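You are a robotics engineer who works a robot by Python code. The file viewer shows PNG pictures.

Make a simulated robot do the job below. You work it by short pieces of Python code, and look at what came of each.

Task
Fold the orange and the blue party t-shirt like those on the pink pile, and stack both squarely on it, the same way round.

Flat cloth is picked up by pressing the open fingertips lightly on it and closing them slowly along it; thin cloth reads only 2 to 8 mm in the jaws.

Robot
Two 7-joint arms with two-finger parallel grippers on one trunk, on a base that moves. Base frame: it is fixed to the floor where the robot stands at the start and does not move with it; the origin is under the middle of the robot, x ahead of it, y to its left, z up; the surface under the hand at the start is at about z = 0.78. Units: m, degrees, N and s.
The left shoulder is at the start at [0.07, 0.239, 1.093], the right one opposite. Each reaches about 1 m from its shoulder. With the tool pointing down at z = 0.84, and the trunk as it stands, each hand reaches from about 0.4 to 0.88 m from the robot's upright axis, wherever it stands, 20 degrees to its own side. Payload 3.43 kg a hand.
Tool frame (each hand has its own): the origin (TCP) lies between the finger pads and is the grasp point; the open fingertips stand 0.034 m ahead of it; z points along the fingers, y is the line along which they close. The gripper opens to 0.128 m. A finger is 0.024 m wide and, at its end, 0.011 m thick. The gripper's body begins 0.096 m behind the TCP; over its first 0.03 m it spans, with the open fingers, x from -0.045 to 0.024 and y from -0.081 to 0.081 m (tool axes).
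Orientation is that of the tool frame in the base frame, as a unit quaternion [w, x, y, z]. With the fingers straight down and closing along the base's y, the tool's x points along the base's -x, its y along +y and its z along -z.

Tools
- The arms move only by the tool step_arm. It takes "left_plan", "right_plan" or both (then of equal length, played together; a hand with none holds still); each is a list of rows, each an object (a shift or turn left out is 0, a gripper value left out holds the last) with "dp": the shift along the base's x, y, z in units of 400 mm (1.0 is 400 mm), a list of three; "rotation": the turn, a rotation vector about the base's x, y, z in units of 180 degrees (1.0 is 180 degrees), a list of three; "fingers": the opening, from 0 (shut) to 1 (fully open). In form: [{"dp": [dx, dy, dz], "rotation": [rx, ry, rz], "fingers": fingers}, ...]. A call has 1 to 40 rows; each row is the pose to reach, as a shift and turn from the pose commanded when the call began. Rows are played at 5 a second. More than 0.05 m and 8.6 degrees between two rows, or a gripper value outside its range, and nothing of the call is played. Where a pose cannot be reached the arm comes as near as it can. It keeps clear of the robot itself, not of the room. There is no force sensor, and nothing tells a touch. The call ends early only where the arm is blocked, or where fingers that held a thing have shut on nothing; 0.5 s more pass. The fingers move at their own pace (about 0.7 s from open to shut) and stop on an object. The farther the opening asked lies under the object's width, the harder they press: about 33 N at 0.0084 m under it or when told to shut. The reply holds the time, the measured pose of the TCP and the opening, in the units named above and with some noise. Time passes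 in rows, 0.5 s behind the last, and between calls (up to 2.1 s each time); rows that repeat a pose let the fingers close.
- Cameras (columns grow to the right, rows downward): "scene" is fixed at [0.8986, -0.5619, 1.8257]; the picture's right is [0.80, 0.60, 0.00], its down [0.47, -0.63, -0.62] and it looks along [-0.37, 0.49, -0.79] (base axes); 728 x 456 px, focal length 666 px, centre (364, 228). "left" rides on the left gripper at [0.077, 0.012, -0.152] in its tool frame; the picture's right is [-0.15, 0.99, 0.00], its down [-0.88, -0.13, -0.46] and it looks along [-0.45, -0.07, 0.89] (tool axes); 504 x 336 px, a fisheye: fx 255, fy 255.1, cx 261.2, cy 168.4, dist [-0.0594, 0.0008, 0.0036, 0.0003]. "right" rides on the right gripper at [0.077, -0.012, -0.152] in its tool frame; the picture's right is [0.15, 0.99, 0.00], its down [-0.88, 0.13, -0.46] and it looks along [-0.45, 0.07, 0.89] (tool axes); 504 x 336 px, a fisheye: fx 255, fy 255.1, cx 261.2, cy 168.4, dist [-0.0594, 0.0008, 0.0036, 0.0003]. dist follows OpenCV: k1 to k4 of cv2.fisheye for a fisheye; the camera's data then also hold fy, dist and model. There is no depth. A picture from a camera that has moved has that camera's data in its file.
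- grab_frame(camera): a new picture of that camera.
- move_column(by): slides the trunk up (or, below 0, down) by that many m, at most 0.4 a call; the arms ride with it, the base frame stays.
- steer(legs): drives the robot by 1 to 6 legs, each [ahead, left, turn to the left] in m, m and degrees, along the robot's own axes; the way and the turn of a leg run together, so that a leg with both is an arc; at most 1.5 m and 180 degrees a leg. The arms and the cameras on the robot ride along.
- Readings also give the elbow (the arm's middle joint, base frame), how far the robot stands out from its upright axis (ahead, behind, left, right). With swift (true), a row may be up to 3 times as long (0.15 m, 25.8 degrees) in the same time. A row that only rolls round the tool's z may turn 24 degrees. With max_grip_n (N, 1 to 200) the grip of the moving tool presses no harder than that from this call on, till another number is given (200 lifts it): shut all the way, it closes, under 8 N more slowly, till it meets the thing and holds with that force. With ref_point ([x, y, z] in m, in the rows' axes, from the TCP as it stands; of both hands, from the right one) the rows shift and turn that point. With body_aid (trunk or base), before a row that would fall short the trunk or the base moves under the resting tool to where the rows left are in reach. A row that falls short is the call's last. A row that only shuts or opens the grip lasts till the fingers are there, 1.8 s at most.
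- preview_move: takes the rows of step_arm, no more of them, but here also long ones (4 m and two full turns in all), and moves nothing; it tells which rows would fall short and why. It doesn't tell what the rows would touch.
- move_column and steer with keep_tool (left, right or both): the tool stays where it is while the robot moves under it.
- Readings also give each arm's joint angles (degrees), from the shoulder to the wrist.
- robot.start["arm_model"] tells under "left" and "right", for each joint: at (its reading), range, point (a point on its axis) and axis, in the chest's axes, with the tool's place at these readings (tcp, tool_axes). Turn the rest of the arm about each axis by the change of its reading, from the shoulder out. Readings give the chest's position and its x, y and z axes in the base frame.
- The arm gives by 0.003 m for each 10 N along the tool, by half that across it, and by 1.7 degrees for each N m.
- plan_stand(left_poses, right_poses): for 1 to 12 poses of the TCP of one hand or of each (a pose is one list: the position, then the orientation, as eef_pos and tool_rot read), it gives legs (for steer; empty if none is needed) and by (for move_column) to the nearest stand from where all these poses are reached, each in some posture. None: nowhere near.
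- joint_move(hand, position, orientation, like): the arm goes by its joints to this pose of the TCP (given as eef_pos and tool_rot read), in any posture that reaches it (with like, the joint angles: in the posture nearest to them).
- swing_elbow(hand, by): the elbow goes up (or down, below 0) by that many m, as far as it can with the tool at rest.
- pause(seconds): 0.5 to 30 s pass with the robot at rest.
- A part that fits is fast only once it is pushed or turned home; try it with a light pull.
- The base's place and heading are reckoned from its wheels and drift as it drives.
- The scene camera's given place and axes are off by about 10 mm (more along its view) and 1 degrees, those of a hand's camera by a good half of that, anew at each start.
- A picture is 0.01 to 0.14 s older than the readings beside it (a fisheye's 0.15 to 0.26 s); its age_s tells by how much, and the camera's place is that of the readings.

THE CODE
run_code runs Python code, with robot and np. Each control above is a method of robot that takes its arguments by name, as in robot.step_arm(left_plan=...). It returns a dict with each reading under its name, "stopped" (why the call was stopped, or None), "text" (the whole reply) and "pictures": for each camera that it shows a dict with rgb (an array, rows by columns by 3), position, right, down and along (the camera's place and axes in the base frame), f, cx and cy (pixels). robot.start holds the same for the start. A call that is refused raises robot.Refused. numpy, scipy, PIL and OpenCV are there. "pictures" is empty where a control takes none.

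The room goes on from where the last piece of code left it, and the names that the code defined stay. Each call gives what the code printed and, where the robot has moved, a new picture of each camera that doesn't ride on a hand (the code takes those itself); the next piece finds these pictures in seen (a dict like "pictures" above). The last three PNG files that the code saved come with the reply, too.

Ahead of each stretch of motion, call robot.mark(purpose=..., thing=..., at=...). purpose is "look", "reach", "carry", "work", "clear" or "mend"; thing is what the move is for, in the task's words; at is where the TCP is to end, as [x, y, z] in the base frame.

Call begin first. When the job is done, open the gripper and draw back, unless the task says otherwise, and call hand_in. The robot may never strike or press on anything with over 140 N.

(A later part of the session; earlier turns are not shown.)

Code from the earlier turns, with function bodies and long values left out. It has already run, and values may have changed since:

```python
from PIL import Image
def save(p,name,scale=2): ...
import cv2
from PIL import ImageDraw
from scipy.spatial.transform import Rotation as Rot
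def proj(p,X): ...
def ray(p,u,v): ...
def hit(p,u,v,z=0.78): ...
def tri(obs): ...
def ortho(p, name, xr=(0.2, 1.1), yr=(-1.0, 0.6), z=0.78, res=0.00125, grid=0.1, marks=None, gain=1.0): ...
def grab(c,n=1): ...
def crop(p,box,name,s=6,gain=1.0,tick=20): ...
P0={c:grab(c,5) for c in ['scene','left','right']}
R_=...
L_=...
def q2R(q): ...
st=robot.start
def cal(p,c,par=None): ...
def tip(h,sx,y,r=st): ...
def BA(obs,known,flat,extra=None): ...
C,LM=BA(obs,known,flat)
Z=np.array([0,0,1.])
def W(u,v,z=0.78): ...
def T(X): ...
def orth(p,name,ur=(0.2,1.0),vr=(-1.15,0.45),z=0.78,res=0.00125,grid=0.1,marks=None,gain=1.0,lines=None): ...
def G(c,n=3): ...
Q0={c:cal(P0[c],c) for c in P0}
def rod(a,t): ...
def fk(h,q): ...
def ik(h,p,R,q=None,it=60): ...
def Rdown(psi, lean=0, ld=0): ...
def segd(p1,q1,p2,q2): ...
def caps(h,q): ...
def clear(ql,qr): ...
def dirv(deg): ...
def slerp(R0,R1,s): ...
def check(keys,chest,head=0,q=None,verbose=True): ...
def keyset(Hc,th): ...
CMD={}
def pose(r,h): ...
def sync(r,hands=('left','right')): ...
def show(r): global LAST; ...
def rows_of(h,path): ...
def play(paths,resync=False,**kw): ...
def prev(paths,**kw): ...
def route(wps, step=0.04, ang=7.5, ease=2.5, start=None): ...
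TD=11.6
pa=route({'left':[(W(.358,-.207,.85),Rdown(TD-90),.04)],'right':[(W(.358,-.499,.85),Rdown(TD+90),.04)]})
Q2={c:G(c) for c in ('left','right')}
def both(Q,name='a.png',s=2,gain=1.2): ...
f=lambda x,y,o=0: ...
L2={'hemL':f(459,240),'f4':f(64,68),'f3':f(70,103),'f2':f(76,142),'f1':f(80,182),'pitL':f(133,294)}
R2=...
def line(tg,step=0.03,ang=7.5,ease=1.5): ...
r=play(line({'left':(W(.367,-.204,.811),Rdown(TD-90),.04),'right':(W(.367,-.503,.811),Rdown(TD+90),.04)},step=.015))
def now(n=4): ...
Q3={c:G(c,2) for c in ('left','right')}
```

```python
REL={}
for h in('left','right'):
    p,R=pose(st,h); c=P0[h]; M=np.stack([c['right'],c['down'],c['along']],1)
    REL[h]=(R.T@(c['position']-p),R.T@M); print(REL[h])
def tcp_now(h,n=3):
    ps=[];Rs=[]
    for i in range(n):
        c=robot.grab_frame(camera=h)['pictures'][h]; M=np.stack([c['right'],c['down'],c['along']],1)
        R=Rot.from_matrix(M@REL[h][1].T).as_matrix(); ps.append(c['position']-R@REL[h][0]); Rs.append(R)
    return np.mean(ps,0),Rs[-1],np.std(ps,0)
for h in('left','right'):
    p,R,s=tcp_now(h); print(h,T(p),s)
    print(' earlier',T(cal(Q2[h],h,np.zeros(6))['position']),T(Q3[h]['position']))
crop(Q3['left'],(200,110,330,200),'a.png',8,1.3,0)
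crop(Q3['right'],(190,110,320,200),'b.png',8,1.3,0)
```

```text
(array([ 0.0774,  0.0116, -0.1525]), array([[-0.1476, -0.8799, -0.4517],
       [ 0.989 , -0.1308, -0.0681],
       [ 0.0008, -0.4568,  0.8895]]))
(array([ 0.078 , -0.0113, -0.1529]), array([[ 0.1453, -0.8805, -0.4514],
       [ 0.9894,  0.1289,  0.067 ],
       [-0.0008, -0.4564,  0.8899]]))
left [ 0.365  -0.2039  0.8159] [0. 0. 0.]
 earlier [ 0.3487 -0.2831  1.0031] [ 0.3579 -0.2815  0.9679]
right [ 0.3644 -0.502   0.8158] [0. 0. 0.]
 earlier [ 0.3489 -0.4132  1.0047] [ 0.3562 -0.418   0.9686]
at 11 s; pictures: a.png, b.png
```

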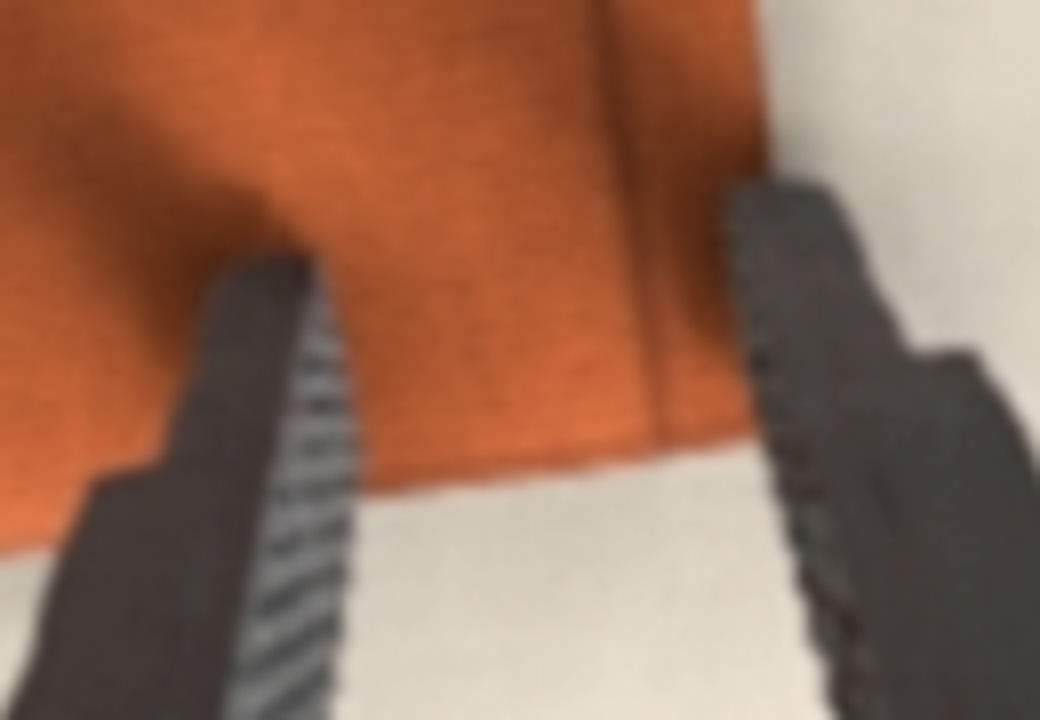

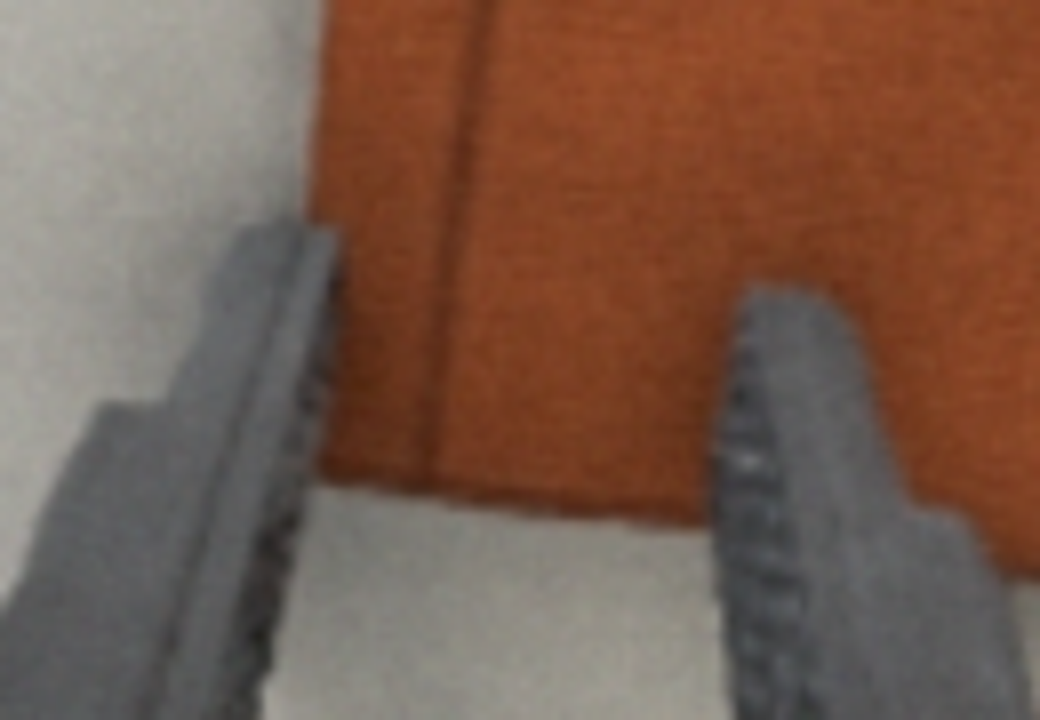

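```python
ZT=0.8158
def closing(h,z=None,dstep=.005,shift=None):
    p,R,f=CMD[h]; p=p.copy()
    if z is not None: p[2]=z
    n=int(np.ceil(f/dstep-1e-6)); shift=np.zeros(3) if shift is None else shift
    out=[(p+shift*(i/n),R,f*(1-i/n)) for i in range(1,n+1)]
    return out+[out[-1]]
robot.mark(purpose='reach',thing='orange t-shirt, pinch hem corners',at=W(.367,-.204,.814).tolist())
r=play({h:closing(h,.8135) for h in CMD})
Q={c:G(c,2) for c in ('left','right')}; both(Q,s=1.6)
```

```text
t 17.5 stopped None base [0.086, -0.1242, 0.0] chest z 1.2228
  left uvz [ 0.3667 -0.2038  0.8161] err [-0.0003  0.0002  0.0026] 0.4deg grip 0.0042 [91.2, 2.5, -125.1, 132.2, -114.7, 63.7, 56.7]
  right uvz [ 0.3665 -0.5021  0.8161] err [-0.0005  0.0009  0.0026] 0.3deg grip 0.0057 [82.5, 60.7, -117.0, 137.6, -118.7, 71.2, -19.2]
at 18 s; pictures: scene, a.png
```

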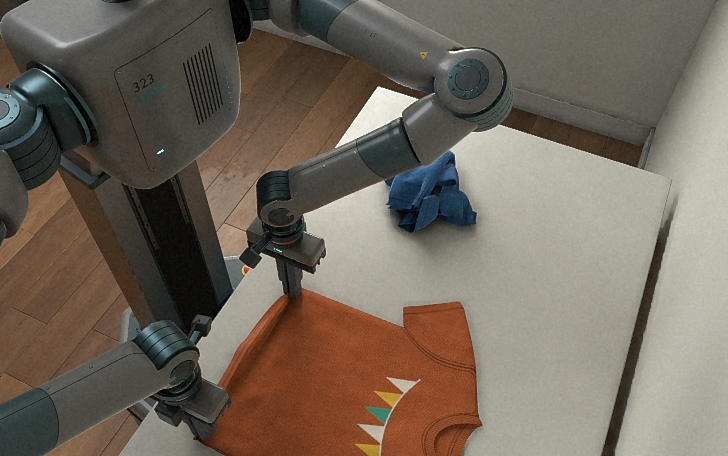

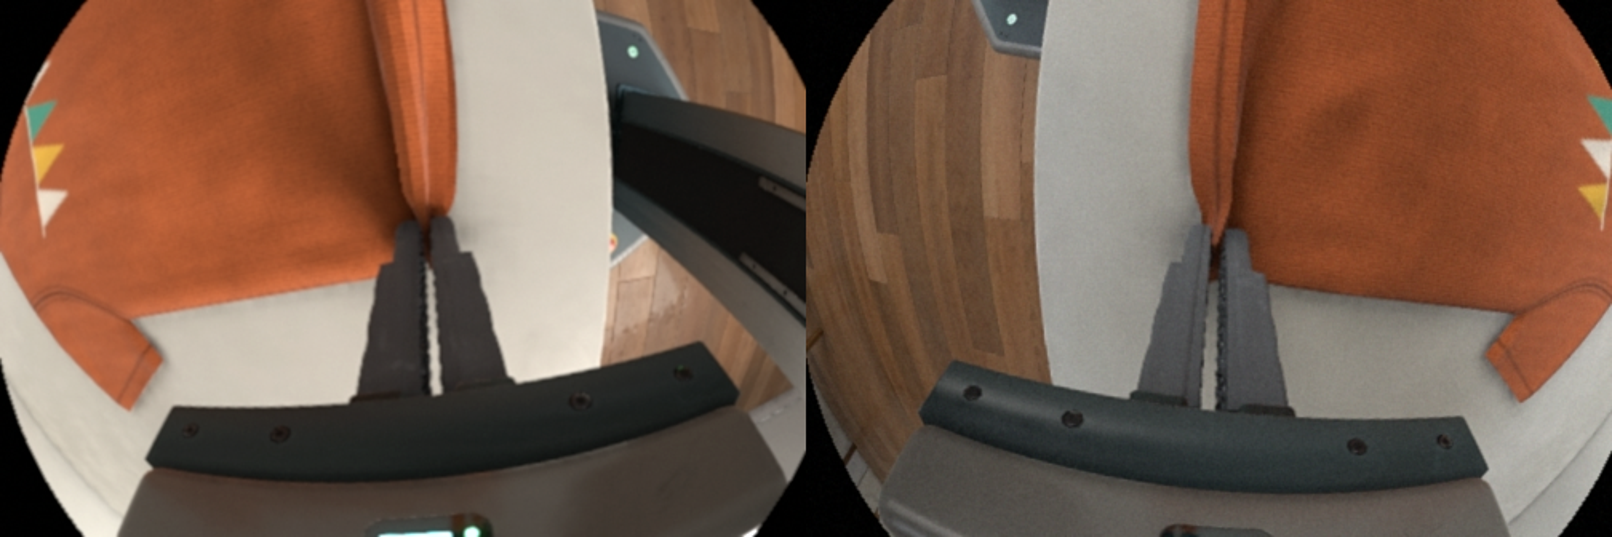

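```python
def pairpose(c,th,half,z,lean=0,f=0,cam='in'):
    a=dirv(TD+th); b=dirv(TD+th+90); s=1 if cam=='in' else -1
    C=W(c[0],c[1],z)
    return {'left':(C+half*b,Rdown(TD+th-90*s,lean,TD+th),f),'right':(C-half*b,Rdown(TD+th+90*s,lean,TD+th),f)}
def seq(lst): return {h:[k[h] for k in lst] for h in lst[0]}
hs=np.linalg.norm(CMD['left'][0]-CMD['right'][0])/2; print(hs)
robot.mark(purpose='work',thing='orange t-shirt, turn over',at=W(.34,-.19,1.26).tolist())
pa=route(seq([pairpose((.385,-.353),0,hs,.88),pairpose((.41,-.345),6,hs,1.05),pairpose((.385,-.335),16,hs,1.26)]),step=.035)
prev(pa)
r=play(pa)
Q={c:G(c,2) for c in ('left','right')}; both(Q,s=1.6)
```

```text
0.1495
16 rows: every row is in reach
t 21.2 stopped None base [0.086, -0.1242, 0.0] chest z 1.2233
  left uvz [ 0.3439 -0.1911  1.2594] err [ 0.0001  0.0002 -0.0006] 0.2deg grip 0.0042 [136.4, 17.4, -84.0, 125.5, -42.7, 80.3, 44.0]
  right uvz [ 0.4251 -0.4789  1.2594] err [-0.0011 -0.0001 -0.0006] 0.3deg grip 0.0054 [128.0, 52.1, -90.0, 120.2, -54.5, 103.3, -45.4]
at 23 s; pictures: scene, a.png
```

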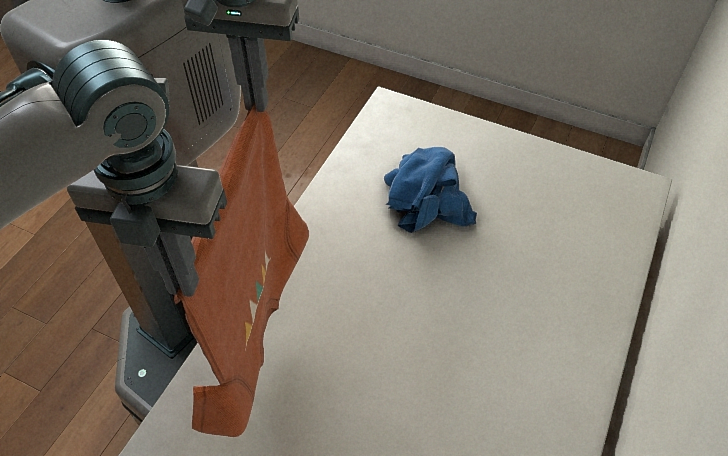

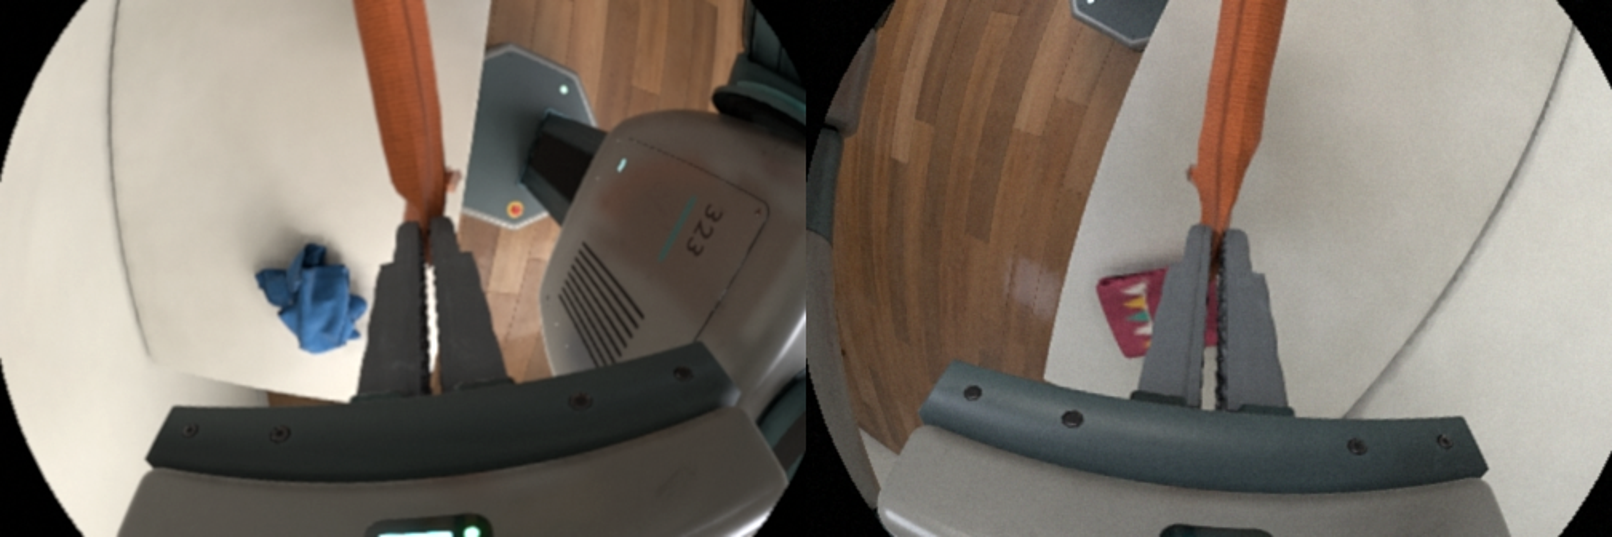

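```python
th=17; a2=np.array([np.cos(np.radians(th)),np.sin(np.radians(th))]); c0=np.array([.368,-.335])
robot.mark(purpose='work',thing='orange t-shirt, lay face down',at=W(.73,-.07,.83).tolist())
pa=route(seq([pairpose(c0,th,hs,1.232),pairpose(c0+.06*a2,th,hs,1.19),pairpose(c0+.24*a2,th,hs,1.02)]),step=.03)
prev(pa)
r=play(pa)
Q={c:G(c,2) for c in ('left','right')}; both(Q,s=1.6)
```

```text
15 rows: every row is in reach
t 27.1 stopped None base [0.086, -0.1242, 0.0] chest z 1.2234
  left uvz [ 0.5539 -0.1208  1.02  ] err [0.0001 0.0011 0.    ] 0.2deg grip 0.0042 [111.5, 31.8, -110.5, 124.3, -79.9, 72.7, 26.2]
  right uvz [ 0.6409 -0.4067  1.0198] err [-0.0003  0.0011 -0.0002] 0.2deg grip 0.0054 [101.1, 31.4, -101.0, 98.0, -81.7, 83.6, -53.3]
at 27 s; pictures: scene, a.png
```

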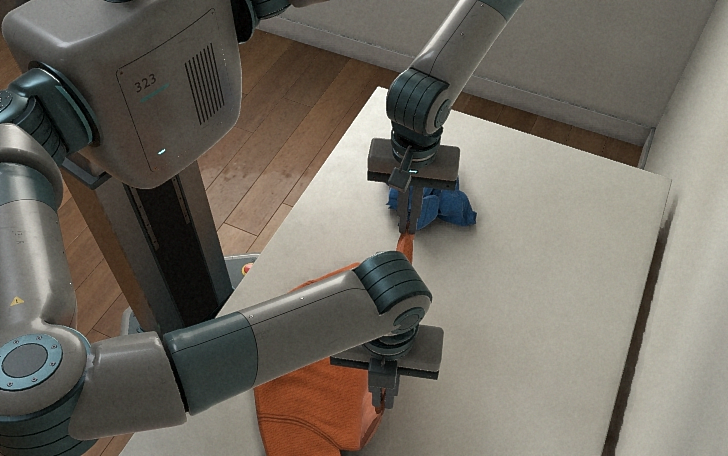

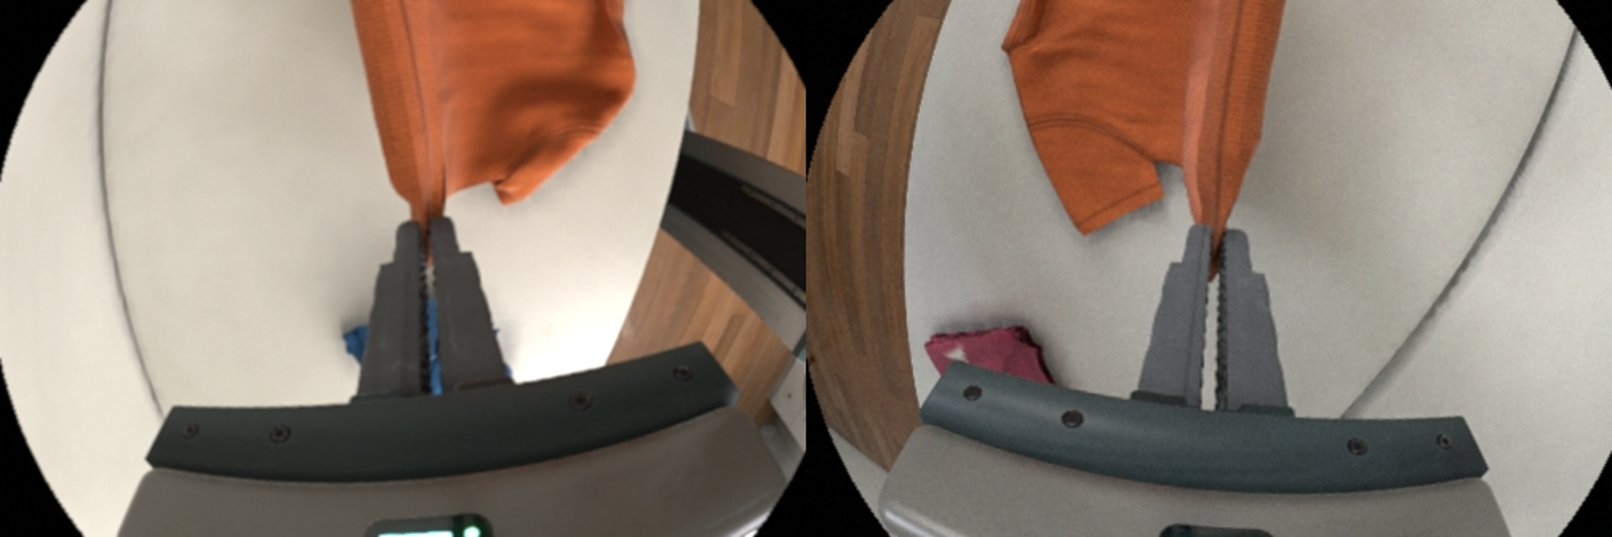

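```python
Q={c:G(c,4) for c in ('left','right','scene')}
crop(Q['left'],(240,0,420,150),'a.png',6,1.3,0)
orth(Q['left'],'b.png',ur=(.25,.7),vr=(-.45,.05),res=.0006,grid=.05,gain=1.2)
orth(Q['right'],'c.png',ur=(.25,.7),vr=(-.7,-.2),res=.0006,grid=.05,gain=1.2)
```

```text
at 27 s; pictures: a.png, b.png, c.png
```

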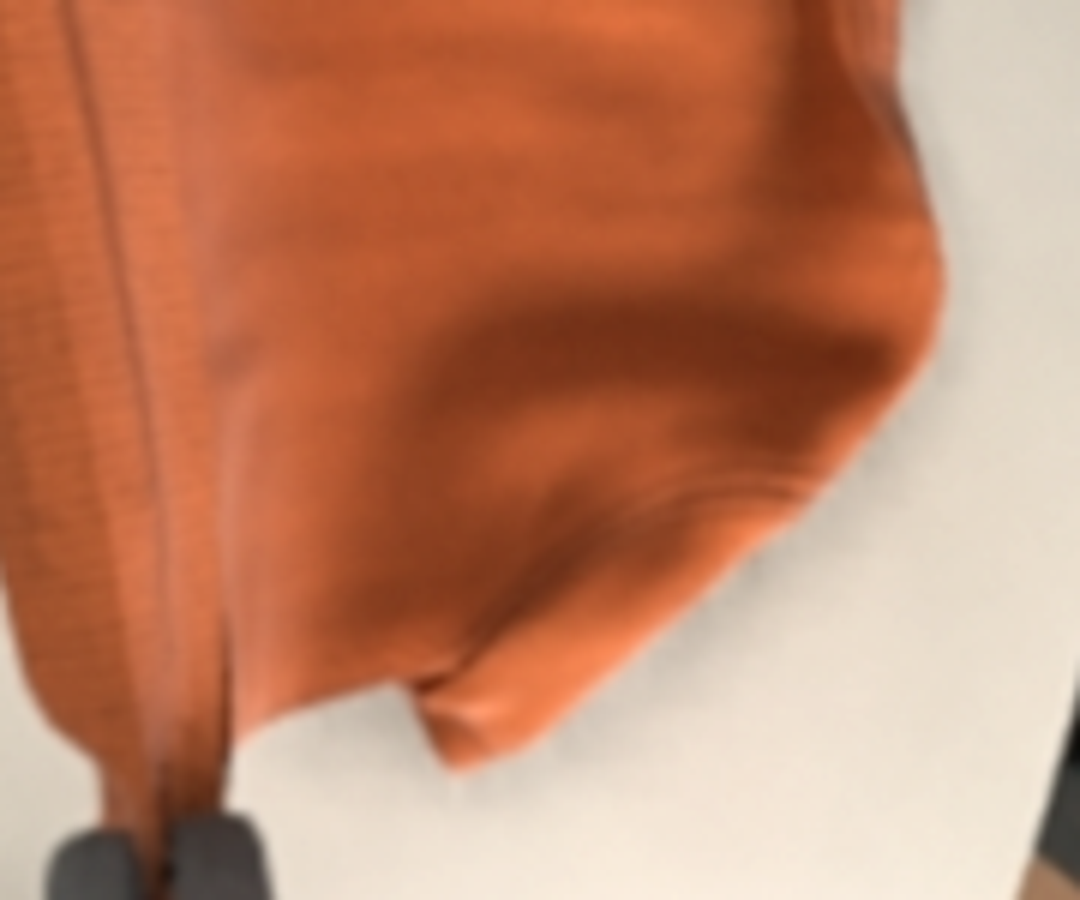

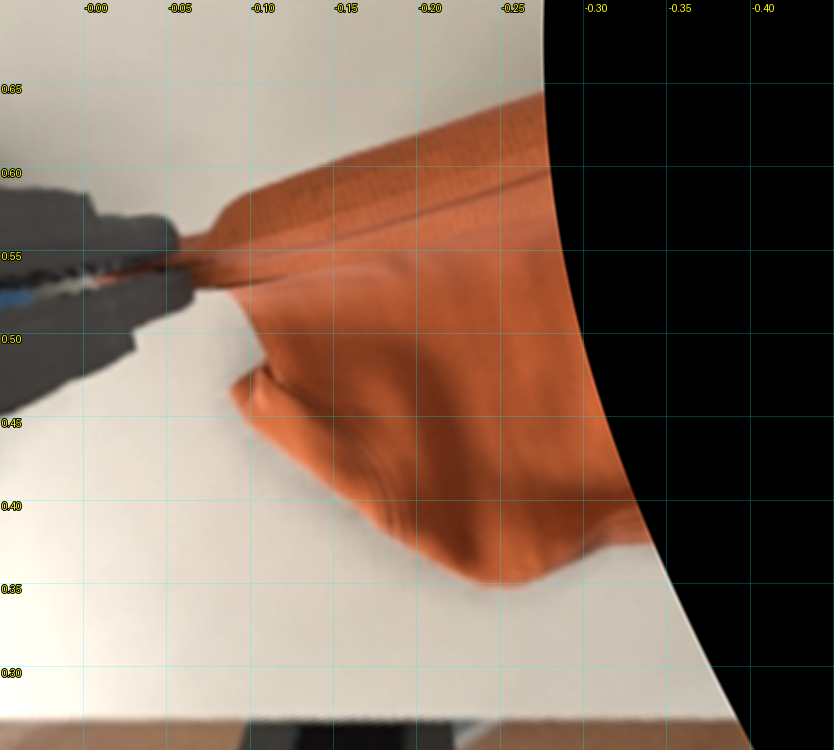

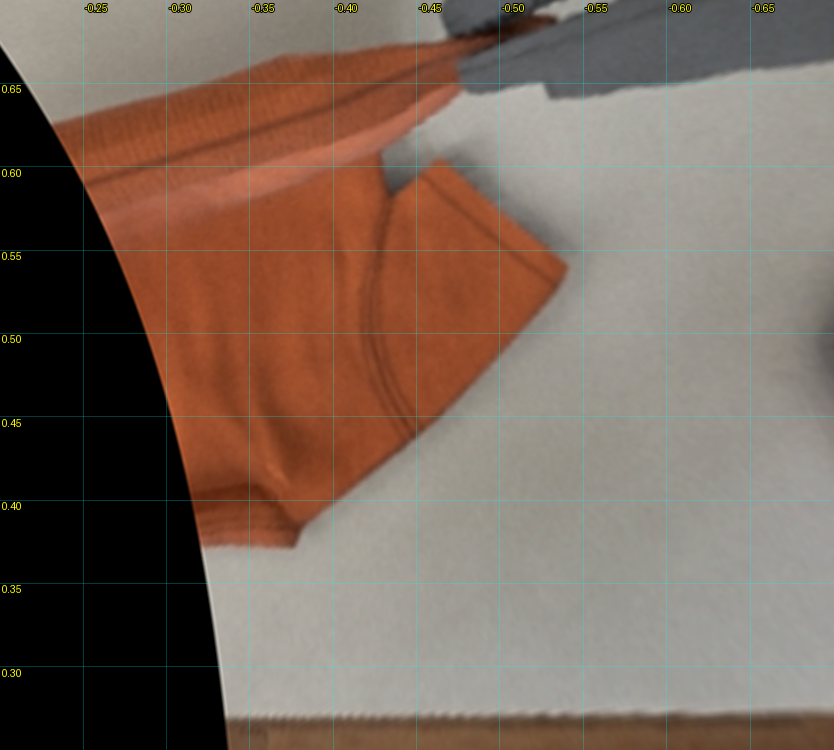

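```python
def tp(tip,R,f=0): return (tip-0.034*R[:,2],R,f)
def pairtip(c,th,half,z,lean=0,f=0,cam='in'):
    return {h:tp(*v) for h,v in pairpose(c,th,half,z,lean,f,cam).items()}
pa=route(seq([pairpose(c0+.27*a2,th,hs,.95,4)]),step=.03)
r=play(pa)
r=robot.steer(legs=[[0.07,0.0,0]]); sync(r); show(r)
pa=route(seq([pairtip(c0+.385*a2,th,hs,.84,10),pairtip(c0+.41*a2,th,hs,.797,14)]),step=.025)
prev(pa)
```

```text
t 29.1 stopped None base [0.086, -0.1242, 0.0] chest z 1.2235
  left uvz [ 0.5825 -0.1122  0.9498] err [ 0.      0.0009 -0.0002] 0.5deg grip 0.0039 [103.1, 33.5, -113.2, 118.1, -84.0, 69.3, 19.3]
  right uvz [ 0.669  -0.3987  0.9496] err [-0.0009  0.0004 -0.0004] 0.6deg grip 0.0054 [95.4, 25.9, -104.1, 88.4, -83.4, 81.5, -57.7]
t 31.1 stopped None base [0.158, -0.123, 0.2] chest z 1.2238
  left uvz [ 0.6491 -0.1265  0.9509] err [0. 0. 0.] 0.0deg grip 0.0039 [103.8, 33.2, -114.0, 117.8, -83.2, 68.7, 18.9]
  right uvz [ 0.7359 -0.4128  0.9504] err [0. 0. 0.] 0.0deg grip 0.0054 [95.3, 25.8, -104.1, 88.1, -83.0, 81.7, -58.0]
9 rows: every row is in reach
at 31 s; pictures: scene
```

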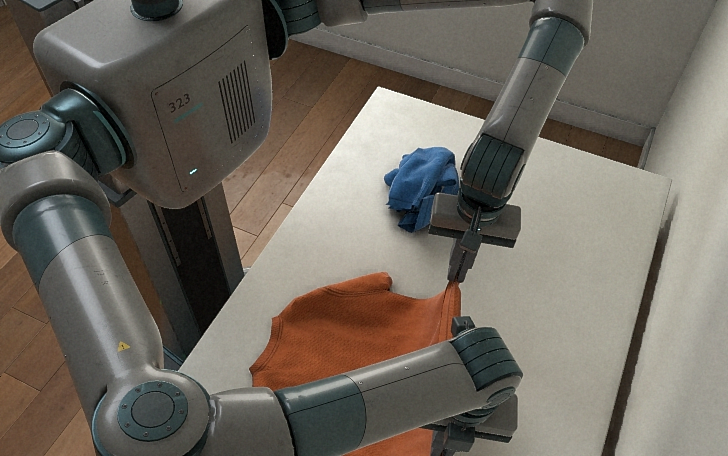

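```python
r=play(pa)
robot.mark(purpose='clear',thing='orange t-shirt',at=W(.74,-.06,.92).tolist())
def opening(h,f,n=3):
    p,R,f0=CMD[h]; return [(p,R,f0+(f-f0)*i/n) for i in range(1,n+1)]
op={h:opening(h,.04) for h in CMD}
pa=route(seq([pairtip(c0+.435*a2,th,hs,.83,12,.045),pairtip(c0+.43*a2,th,hs,.90,0,.045)]),step=.03,start={h:op[h][-1] for h in op})
r=play({h:op[h]+pa[h] for h in op})
Q={c:G(c,3) for c in ('left','right','scene')}; both(Q,s=1.6)
orth(Q['scene'],'b.png',ur=(.25,1.0),vr=(-.65,.15),res=.0008,grid=.05,gain=1.2,z=.783)
```

```text
t 33.6 stopped None base [0.1579, -0.123, 0.2] chest z 1.2232
  left uvz [ 0.725  -0.069   0.8293] err [ 0.0008  0.0008 -0.0007] 0.4deg grip 0.0039 [90.0, 36.9, -115.8, 95.7, -77.5, 65.3, -8.6]
  right uvz [ 0.8128 -0.3549  0.829 ] err [ 0.0012  0.0008 -0.001 ] 0.3deg grip 0.0054 [82.1, 2.1, -105.8, 43.5, -80.7, 86.9, -77.4]
t 37.2 stopped None base [0.1579, -0.123, 0.2] chest z 1.224
  left uvz [ 0.7366 -0.0659  0.9336] err [ 0.0011  0.0005 -0.0004] 0.1deg grip 0.0459 [102.7, 38.6, -116.4, 108.1, -86.0, 69.5, 5.0]
  right uvz [ 0.8238 -0.3519  0.9336] err [ 0.0008  0.0003 -0.0004] 0.1deg grip 0.0453 [91.9, 12.9, -102.6, 67.6, -83.8, 79.4, -64.7]
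at 37 s; pictures: scene, a.png, b.png
```

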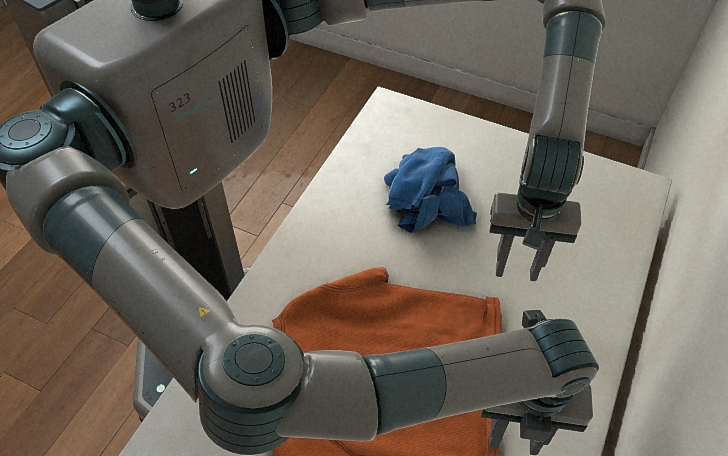

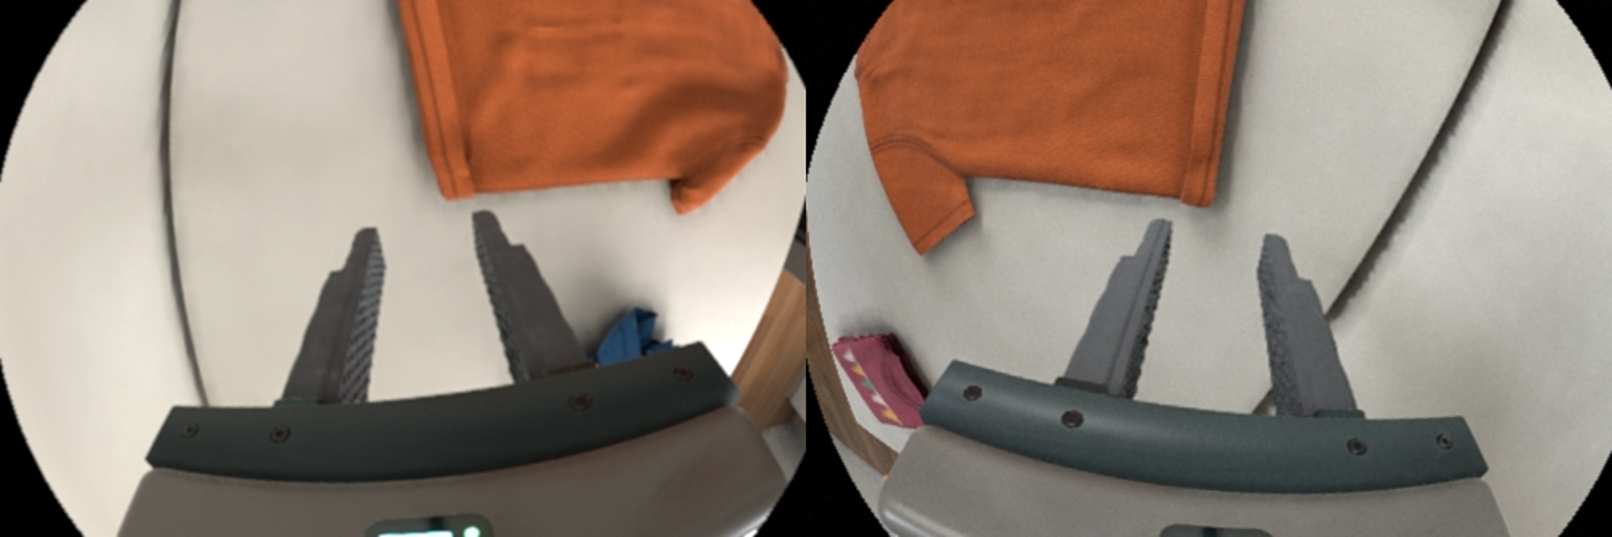

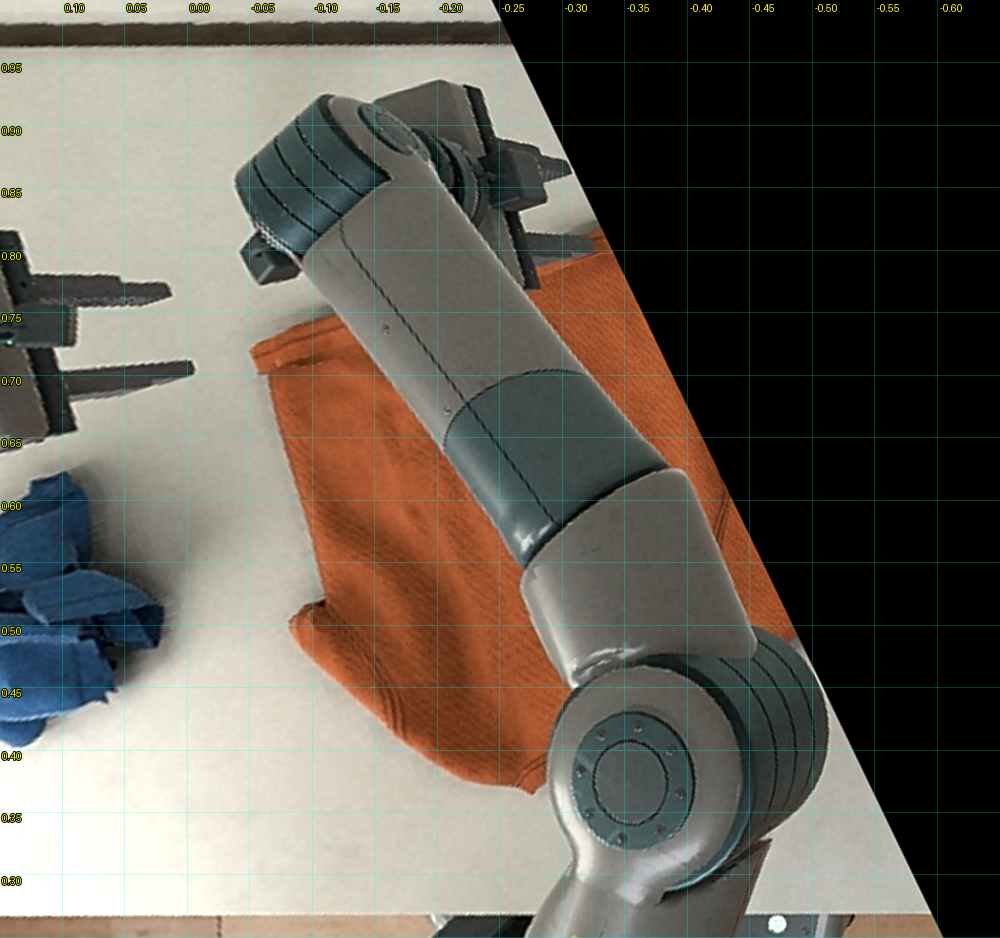

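```python
Q={c:G(c,4) for c in ('left','right','scene')}
crop(Q['left'],(235,0,345,140),'a.png',7,1.3,0)
crop(Q['right'],(200,0,310,145),'b.png',7,1.5,0)
A=orth(Q['left'],None,ur=(.3,.9),vr=(-.65,.05),res=.0007,z=.784); B=orth(Q['right'],None,ur=(.3,.9),vr=(-.65,.05),res=.0007,z=.784)
def mosaic(ims,name,ur,vr,res,grid=.05,marks=None,lines=None,gain=1.25):
    out=ims[0].copy()
    for im in ims[1:]:
        m=out.sum(2)==0; out[m]=im[m]
    I=Image.fromarray(np.clip(out*gain,0,255).astype(np.uint8)); D=ImageDraw.Draw(I,'RGBA')
    for x in np.arange(np.ceil(ur[0]/grid)*grid,ur[1],grid):
        r_=(ur[1]-x)/res; D.line([(0,r_),(I.width,r_)],fill=(0,255,255,60)); D.text((2,r_),'%.2f'%x,fill=(255,255,0,255),stroke_width=1,stroke_fill=(0,0,0,255))
    for y in np.arange(np.ceil(vr[0]/grid)*grid,vr[1],grid):
        c=(vr[1]-y)/res; D.line([(c,0),(c,I.height)],fill=(0,255,255,60)); D.text((c+2,2),'%.2f'%y,fill=(255,255,0,255),stroke_width=1,stroke_fill=(0,0,0,255))
    I.save(name)
A[:,430:]=0
mosaic([A,B],'c.png',(.3,.9),(-.65,.05),.0007)
```

```text
at 37 s; pictures: a.png, b.png, c.png
```

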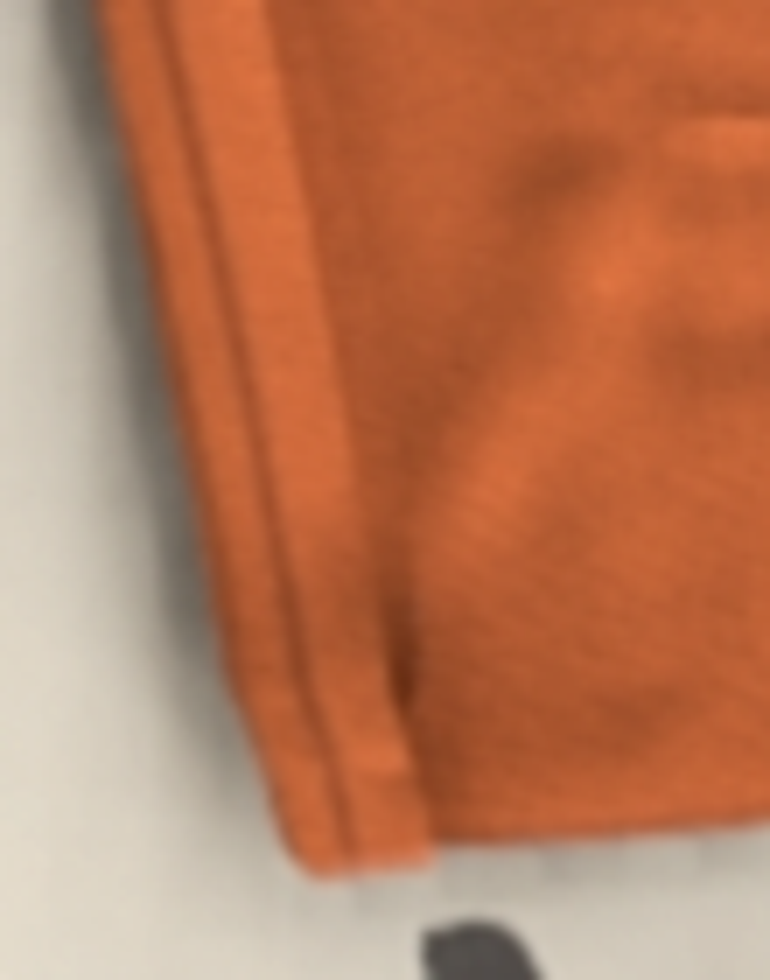

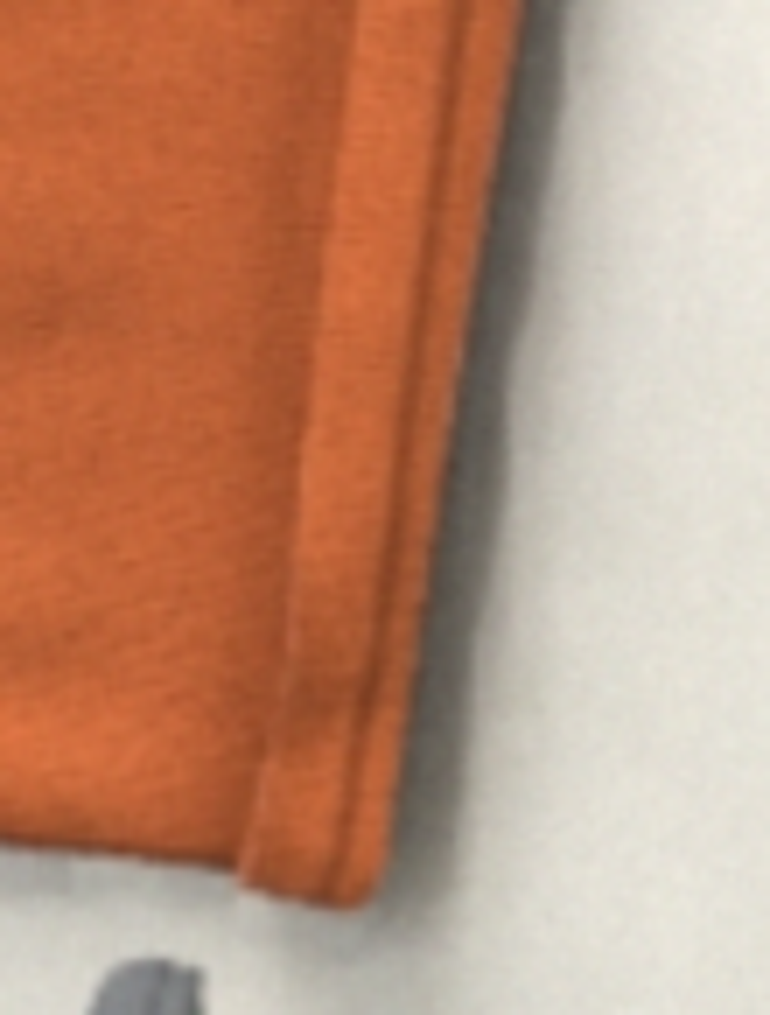

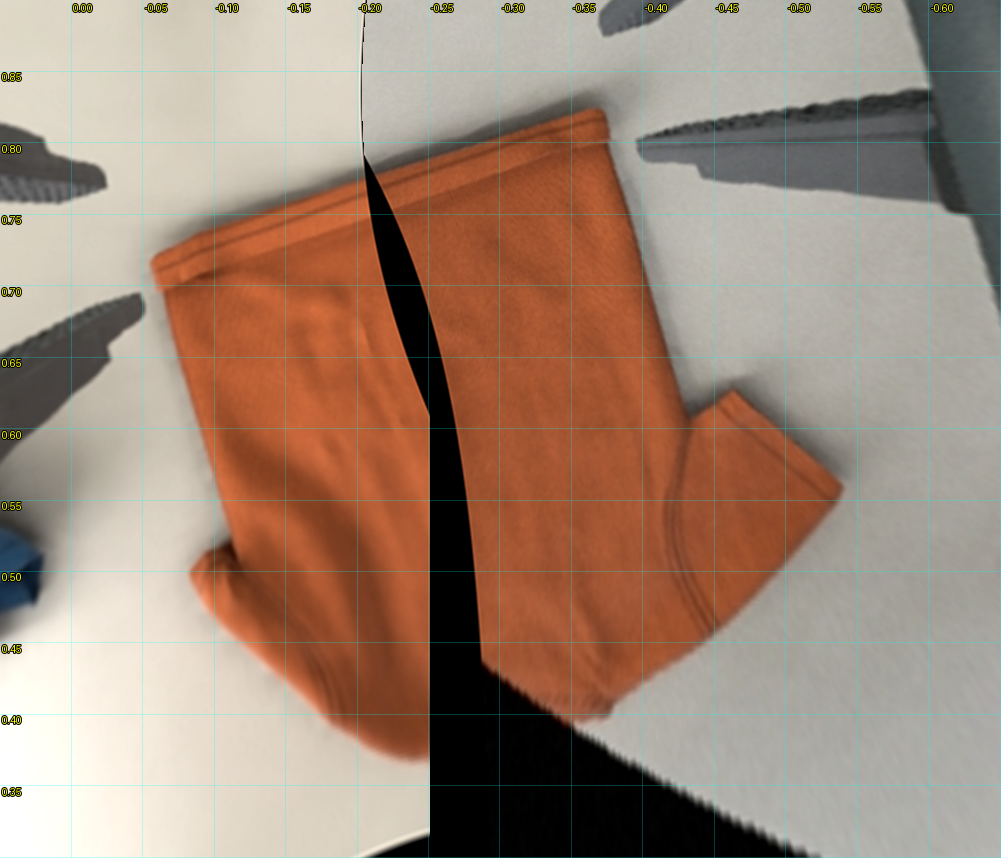

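```python
th=18.5; a=dirv(TD+th); b=dirv(TD+th+90); F=W(.7705,-.215,0)
def spread_pose(Pn,d,psi,w,tilt=4):
    # Pn: inner edge of the holding fingertip; d: heading (base deg) in which the other finger wipes
    R=Rdown(psi,tilt,d+180); yd=dirv(d)*np.cos(np.radians(tilt))+Z*np.sin(np.radians(tilt))
    return tp(Pn+yd*w/2,R,w)
Pn={'left':F-.05*a+.12*b,'right':F-.05*a-.12*b}; psi={'left':TD+th-90,'right':TD+th+90}
robot.mark(purpose='mend',thing='orange t-shirt, smooth the hem',at=(Pn['left']+.045*a+Z*.818).tolist())
pa=route({h:[spread_pose(Pn[h]+Z*.815,TD+th,psi[h],.013),spread_pose(Pn[h]+Z*.7808,TD+th,psi[h],.013)] for h in Pn},step=.025)
sp={h:[spread_pose(Pn[h]+Z*.7808,TD+th,psi[h],w) for w in np.r_[.013,np.arange(.02,.091,.007)]] for h in Pn}
pa={h:pa[h]+sp[h] for h in pa}
prev(pa); r=play(pa)
Q={c:G(c,2) for c in ('left','right')}; both(Q,s=1.6)
```

```text
21 rows: every row is in reach
t 41.8 stopped None base [0.1579, -0.123, 0.2] chest z 1.2232
  left uvz [ 0.725  -0.1034  0.819 ] err [-0.0003  0.0002  0.0011] 0.9deg grip 0.09 [92.8, 30.9, -121.2, 105.2, -99.8, 61.4, 17.1]
  right uvz [ 0.8016 -0.3309  0.8189] err [0.0001 0.0002 0.001 ] 0.7deg grip 0.09 [83.7, 12.9, -106.6, 71.6, -92.1, 67.9, -60.0]
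at 42 s; pictures: scene, a.png
```

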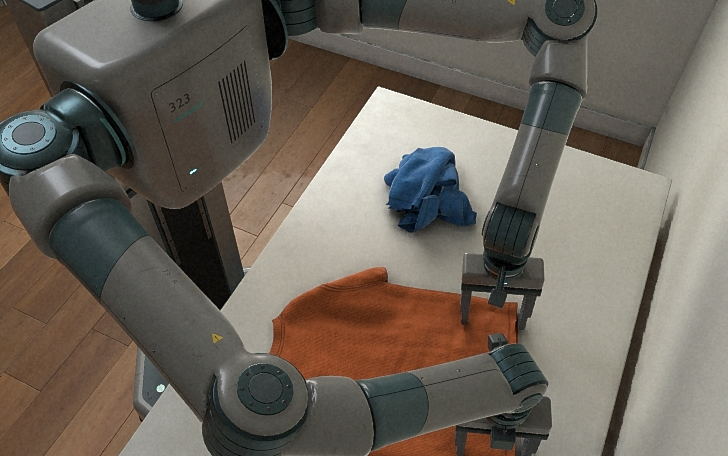

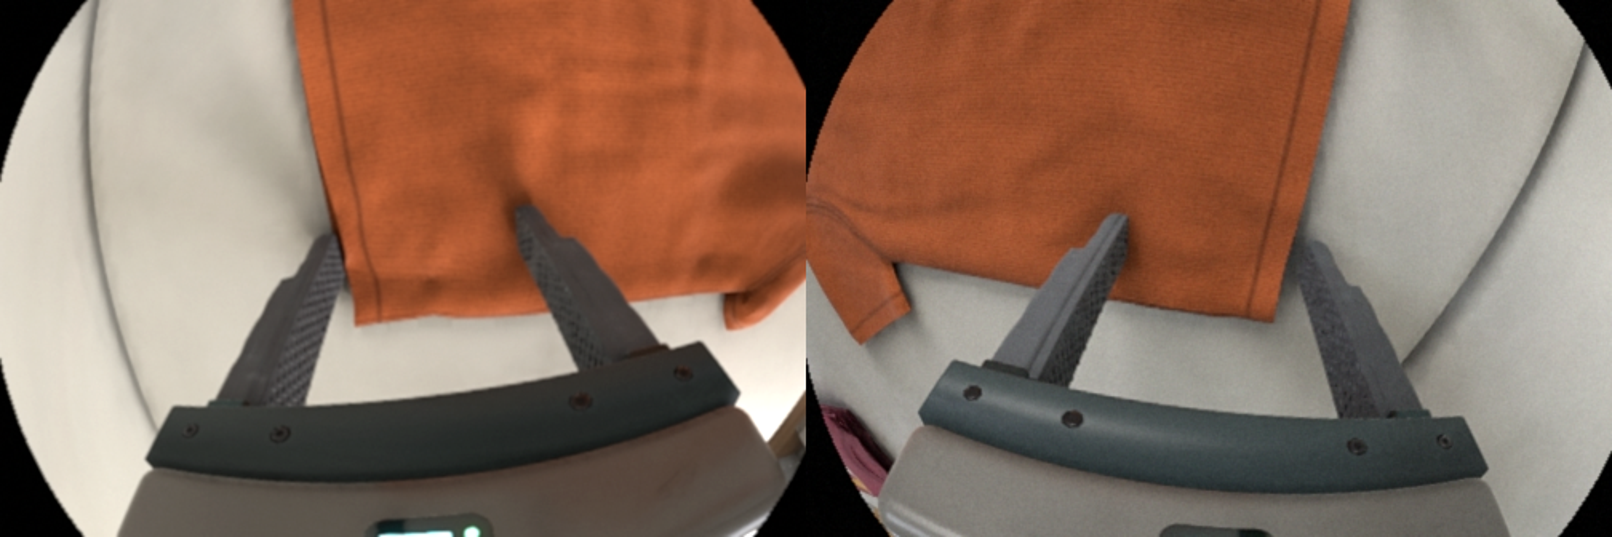

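```python
Hc=W(.801,-.205,0)
def S(aa,bb,z): return Hc+aa*a+bb*b+z*Z
def SI(X): d=np.asarray(X)-Hc; return np.array([d@a,d@b,X[2]])
ps=TD+th
robot.mark(purpose='reach',thing='orange t-shirt, left hem corner and sleeve',at=S(-.018,.148,.816).tolist())
upL=(CMD['left'][0]+Z*.04,CMD['left'][1],.08); upR=(CMD['right'][0]+Z*.04,CMD['right'][1],.08)
pa=route({'left':[upL,tp(S(-.02,.14,.85),Rdown(ps-45),.05),tp(S(-.018,.148,.83),Rdown(ps),.032)],
          'right':[upR,tp(S(-.19,.0,.88),Rdown(ps+45),.06),tp(S(-.28,.185,.84),Rdown(ps),.046)]},step=.04,ang=8.2)
prev(pa); r=play(pa)
Q={c:G(c,3) for c in ('left','right','scene')}; both(Q,s=1.6)
def orthS(p,name,ar=(-.5,.06),br=(-.3,.3),z=.784,res=.0007,grid=.05,gain=1.25,marks=None,lines=None):
    As=np.arange(ar[1],ar[0],-res); Bs=np.arange(br[1],br[0],-res); A,B=np.meshgrid(As,Bs,indexing='ij')
    uv=proj(p,Hc+A[...,None]*a+B[...,None]*b+z*Z).astype(np.float32)
    im=cv2.remap(p['rgb'],uv[...,0],uv[...,1],cv2.INTER_CUBIC); im=np.clip(im*float(gain),0,255).astype(np.uint8)
    I=Image.fromarray(im); D=ImageDraw.Draw(I,'RGBA')
    for x in np.arange(np.ceil(ar[0]/grid)*grid,ar[1],grid):
        r_=(ar[1]-x)/res; D.line([(0,r_),(I.width,r_)],fill=(0,255,255,60)); D.text((2,r_),'%.2f'%x,fill=(255,255,0,255),stroke_width=1,stroke_fill=(0,0,0,255))
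    for y in np.arange(np.ceil(br[0]/grid)*grid,br[1],grid):
        c=(br[1]-y)/res; D.line([(c,0),(c,I.height)],fill=(0,255,255,60)); D.text((c+2,2),'%.2f'%y,fill=(255,255,0,255),stroke_width=1,stroke_fill=(0,0,0,255))
    px=lambda m:((br[1]-m[1])/res,(ar[1]-m[0])/res)
    for m in (marks or []):
        c,r_=px(m); D.ellipse([c-3,r_-3,c+3,r_+3],outline=(0,255,0,255))
    for l in (lines or []): D.line([px(m) for m in l],fill=(0,255,0,200))
    if name: I.save(name)
    return I
def side(ims,name):
    w=sum(i.width for i in ims); I=Image.new('RGB',(w,max(i.height for i in ims))); x=0
    for i in ims: I.paste(i,(x,0)); x+=i.width
    I.save(name)
side([orthS(Q['left'],None,res=.0008),orthS(Q['right'],None,res=.0008)],'b.png')
orthS(Q['scene'],'c.png')
```

```text
15 rows: every row is in reach
t 45.4 stopped None base [0.1579, -0.123, 0.2] chest z 1.2244
  left uvz [ 0.7376 -0.0696  0.8636] err [ 0.0006  0.0007 -0.0004] 0.3deg grip 0.033 [95.8, 36.8, -118.1, 105.2, -92.1, 64.8, 97.6]
  right uvz [ 0.4768 -0.1178  0.8735] err [-0.      0.0006 -0.0005] 0.2deg grip 0.0471 [86.0, -3.4, -106.3, 120.2, -101.8, 78.4, 95.1]
at 45 s; pictures: scene, a.png, b.png, c.png
```

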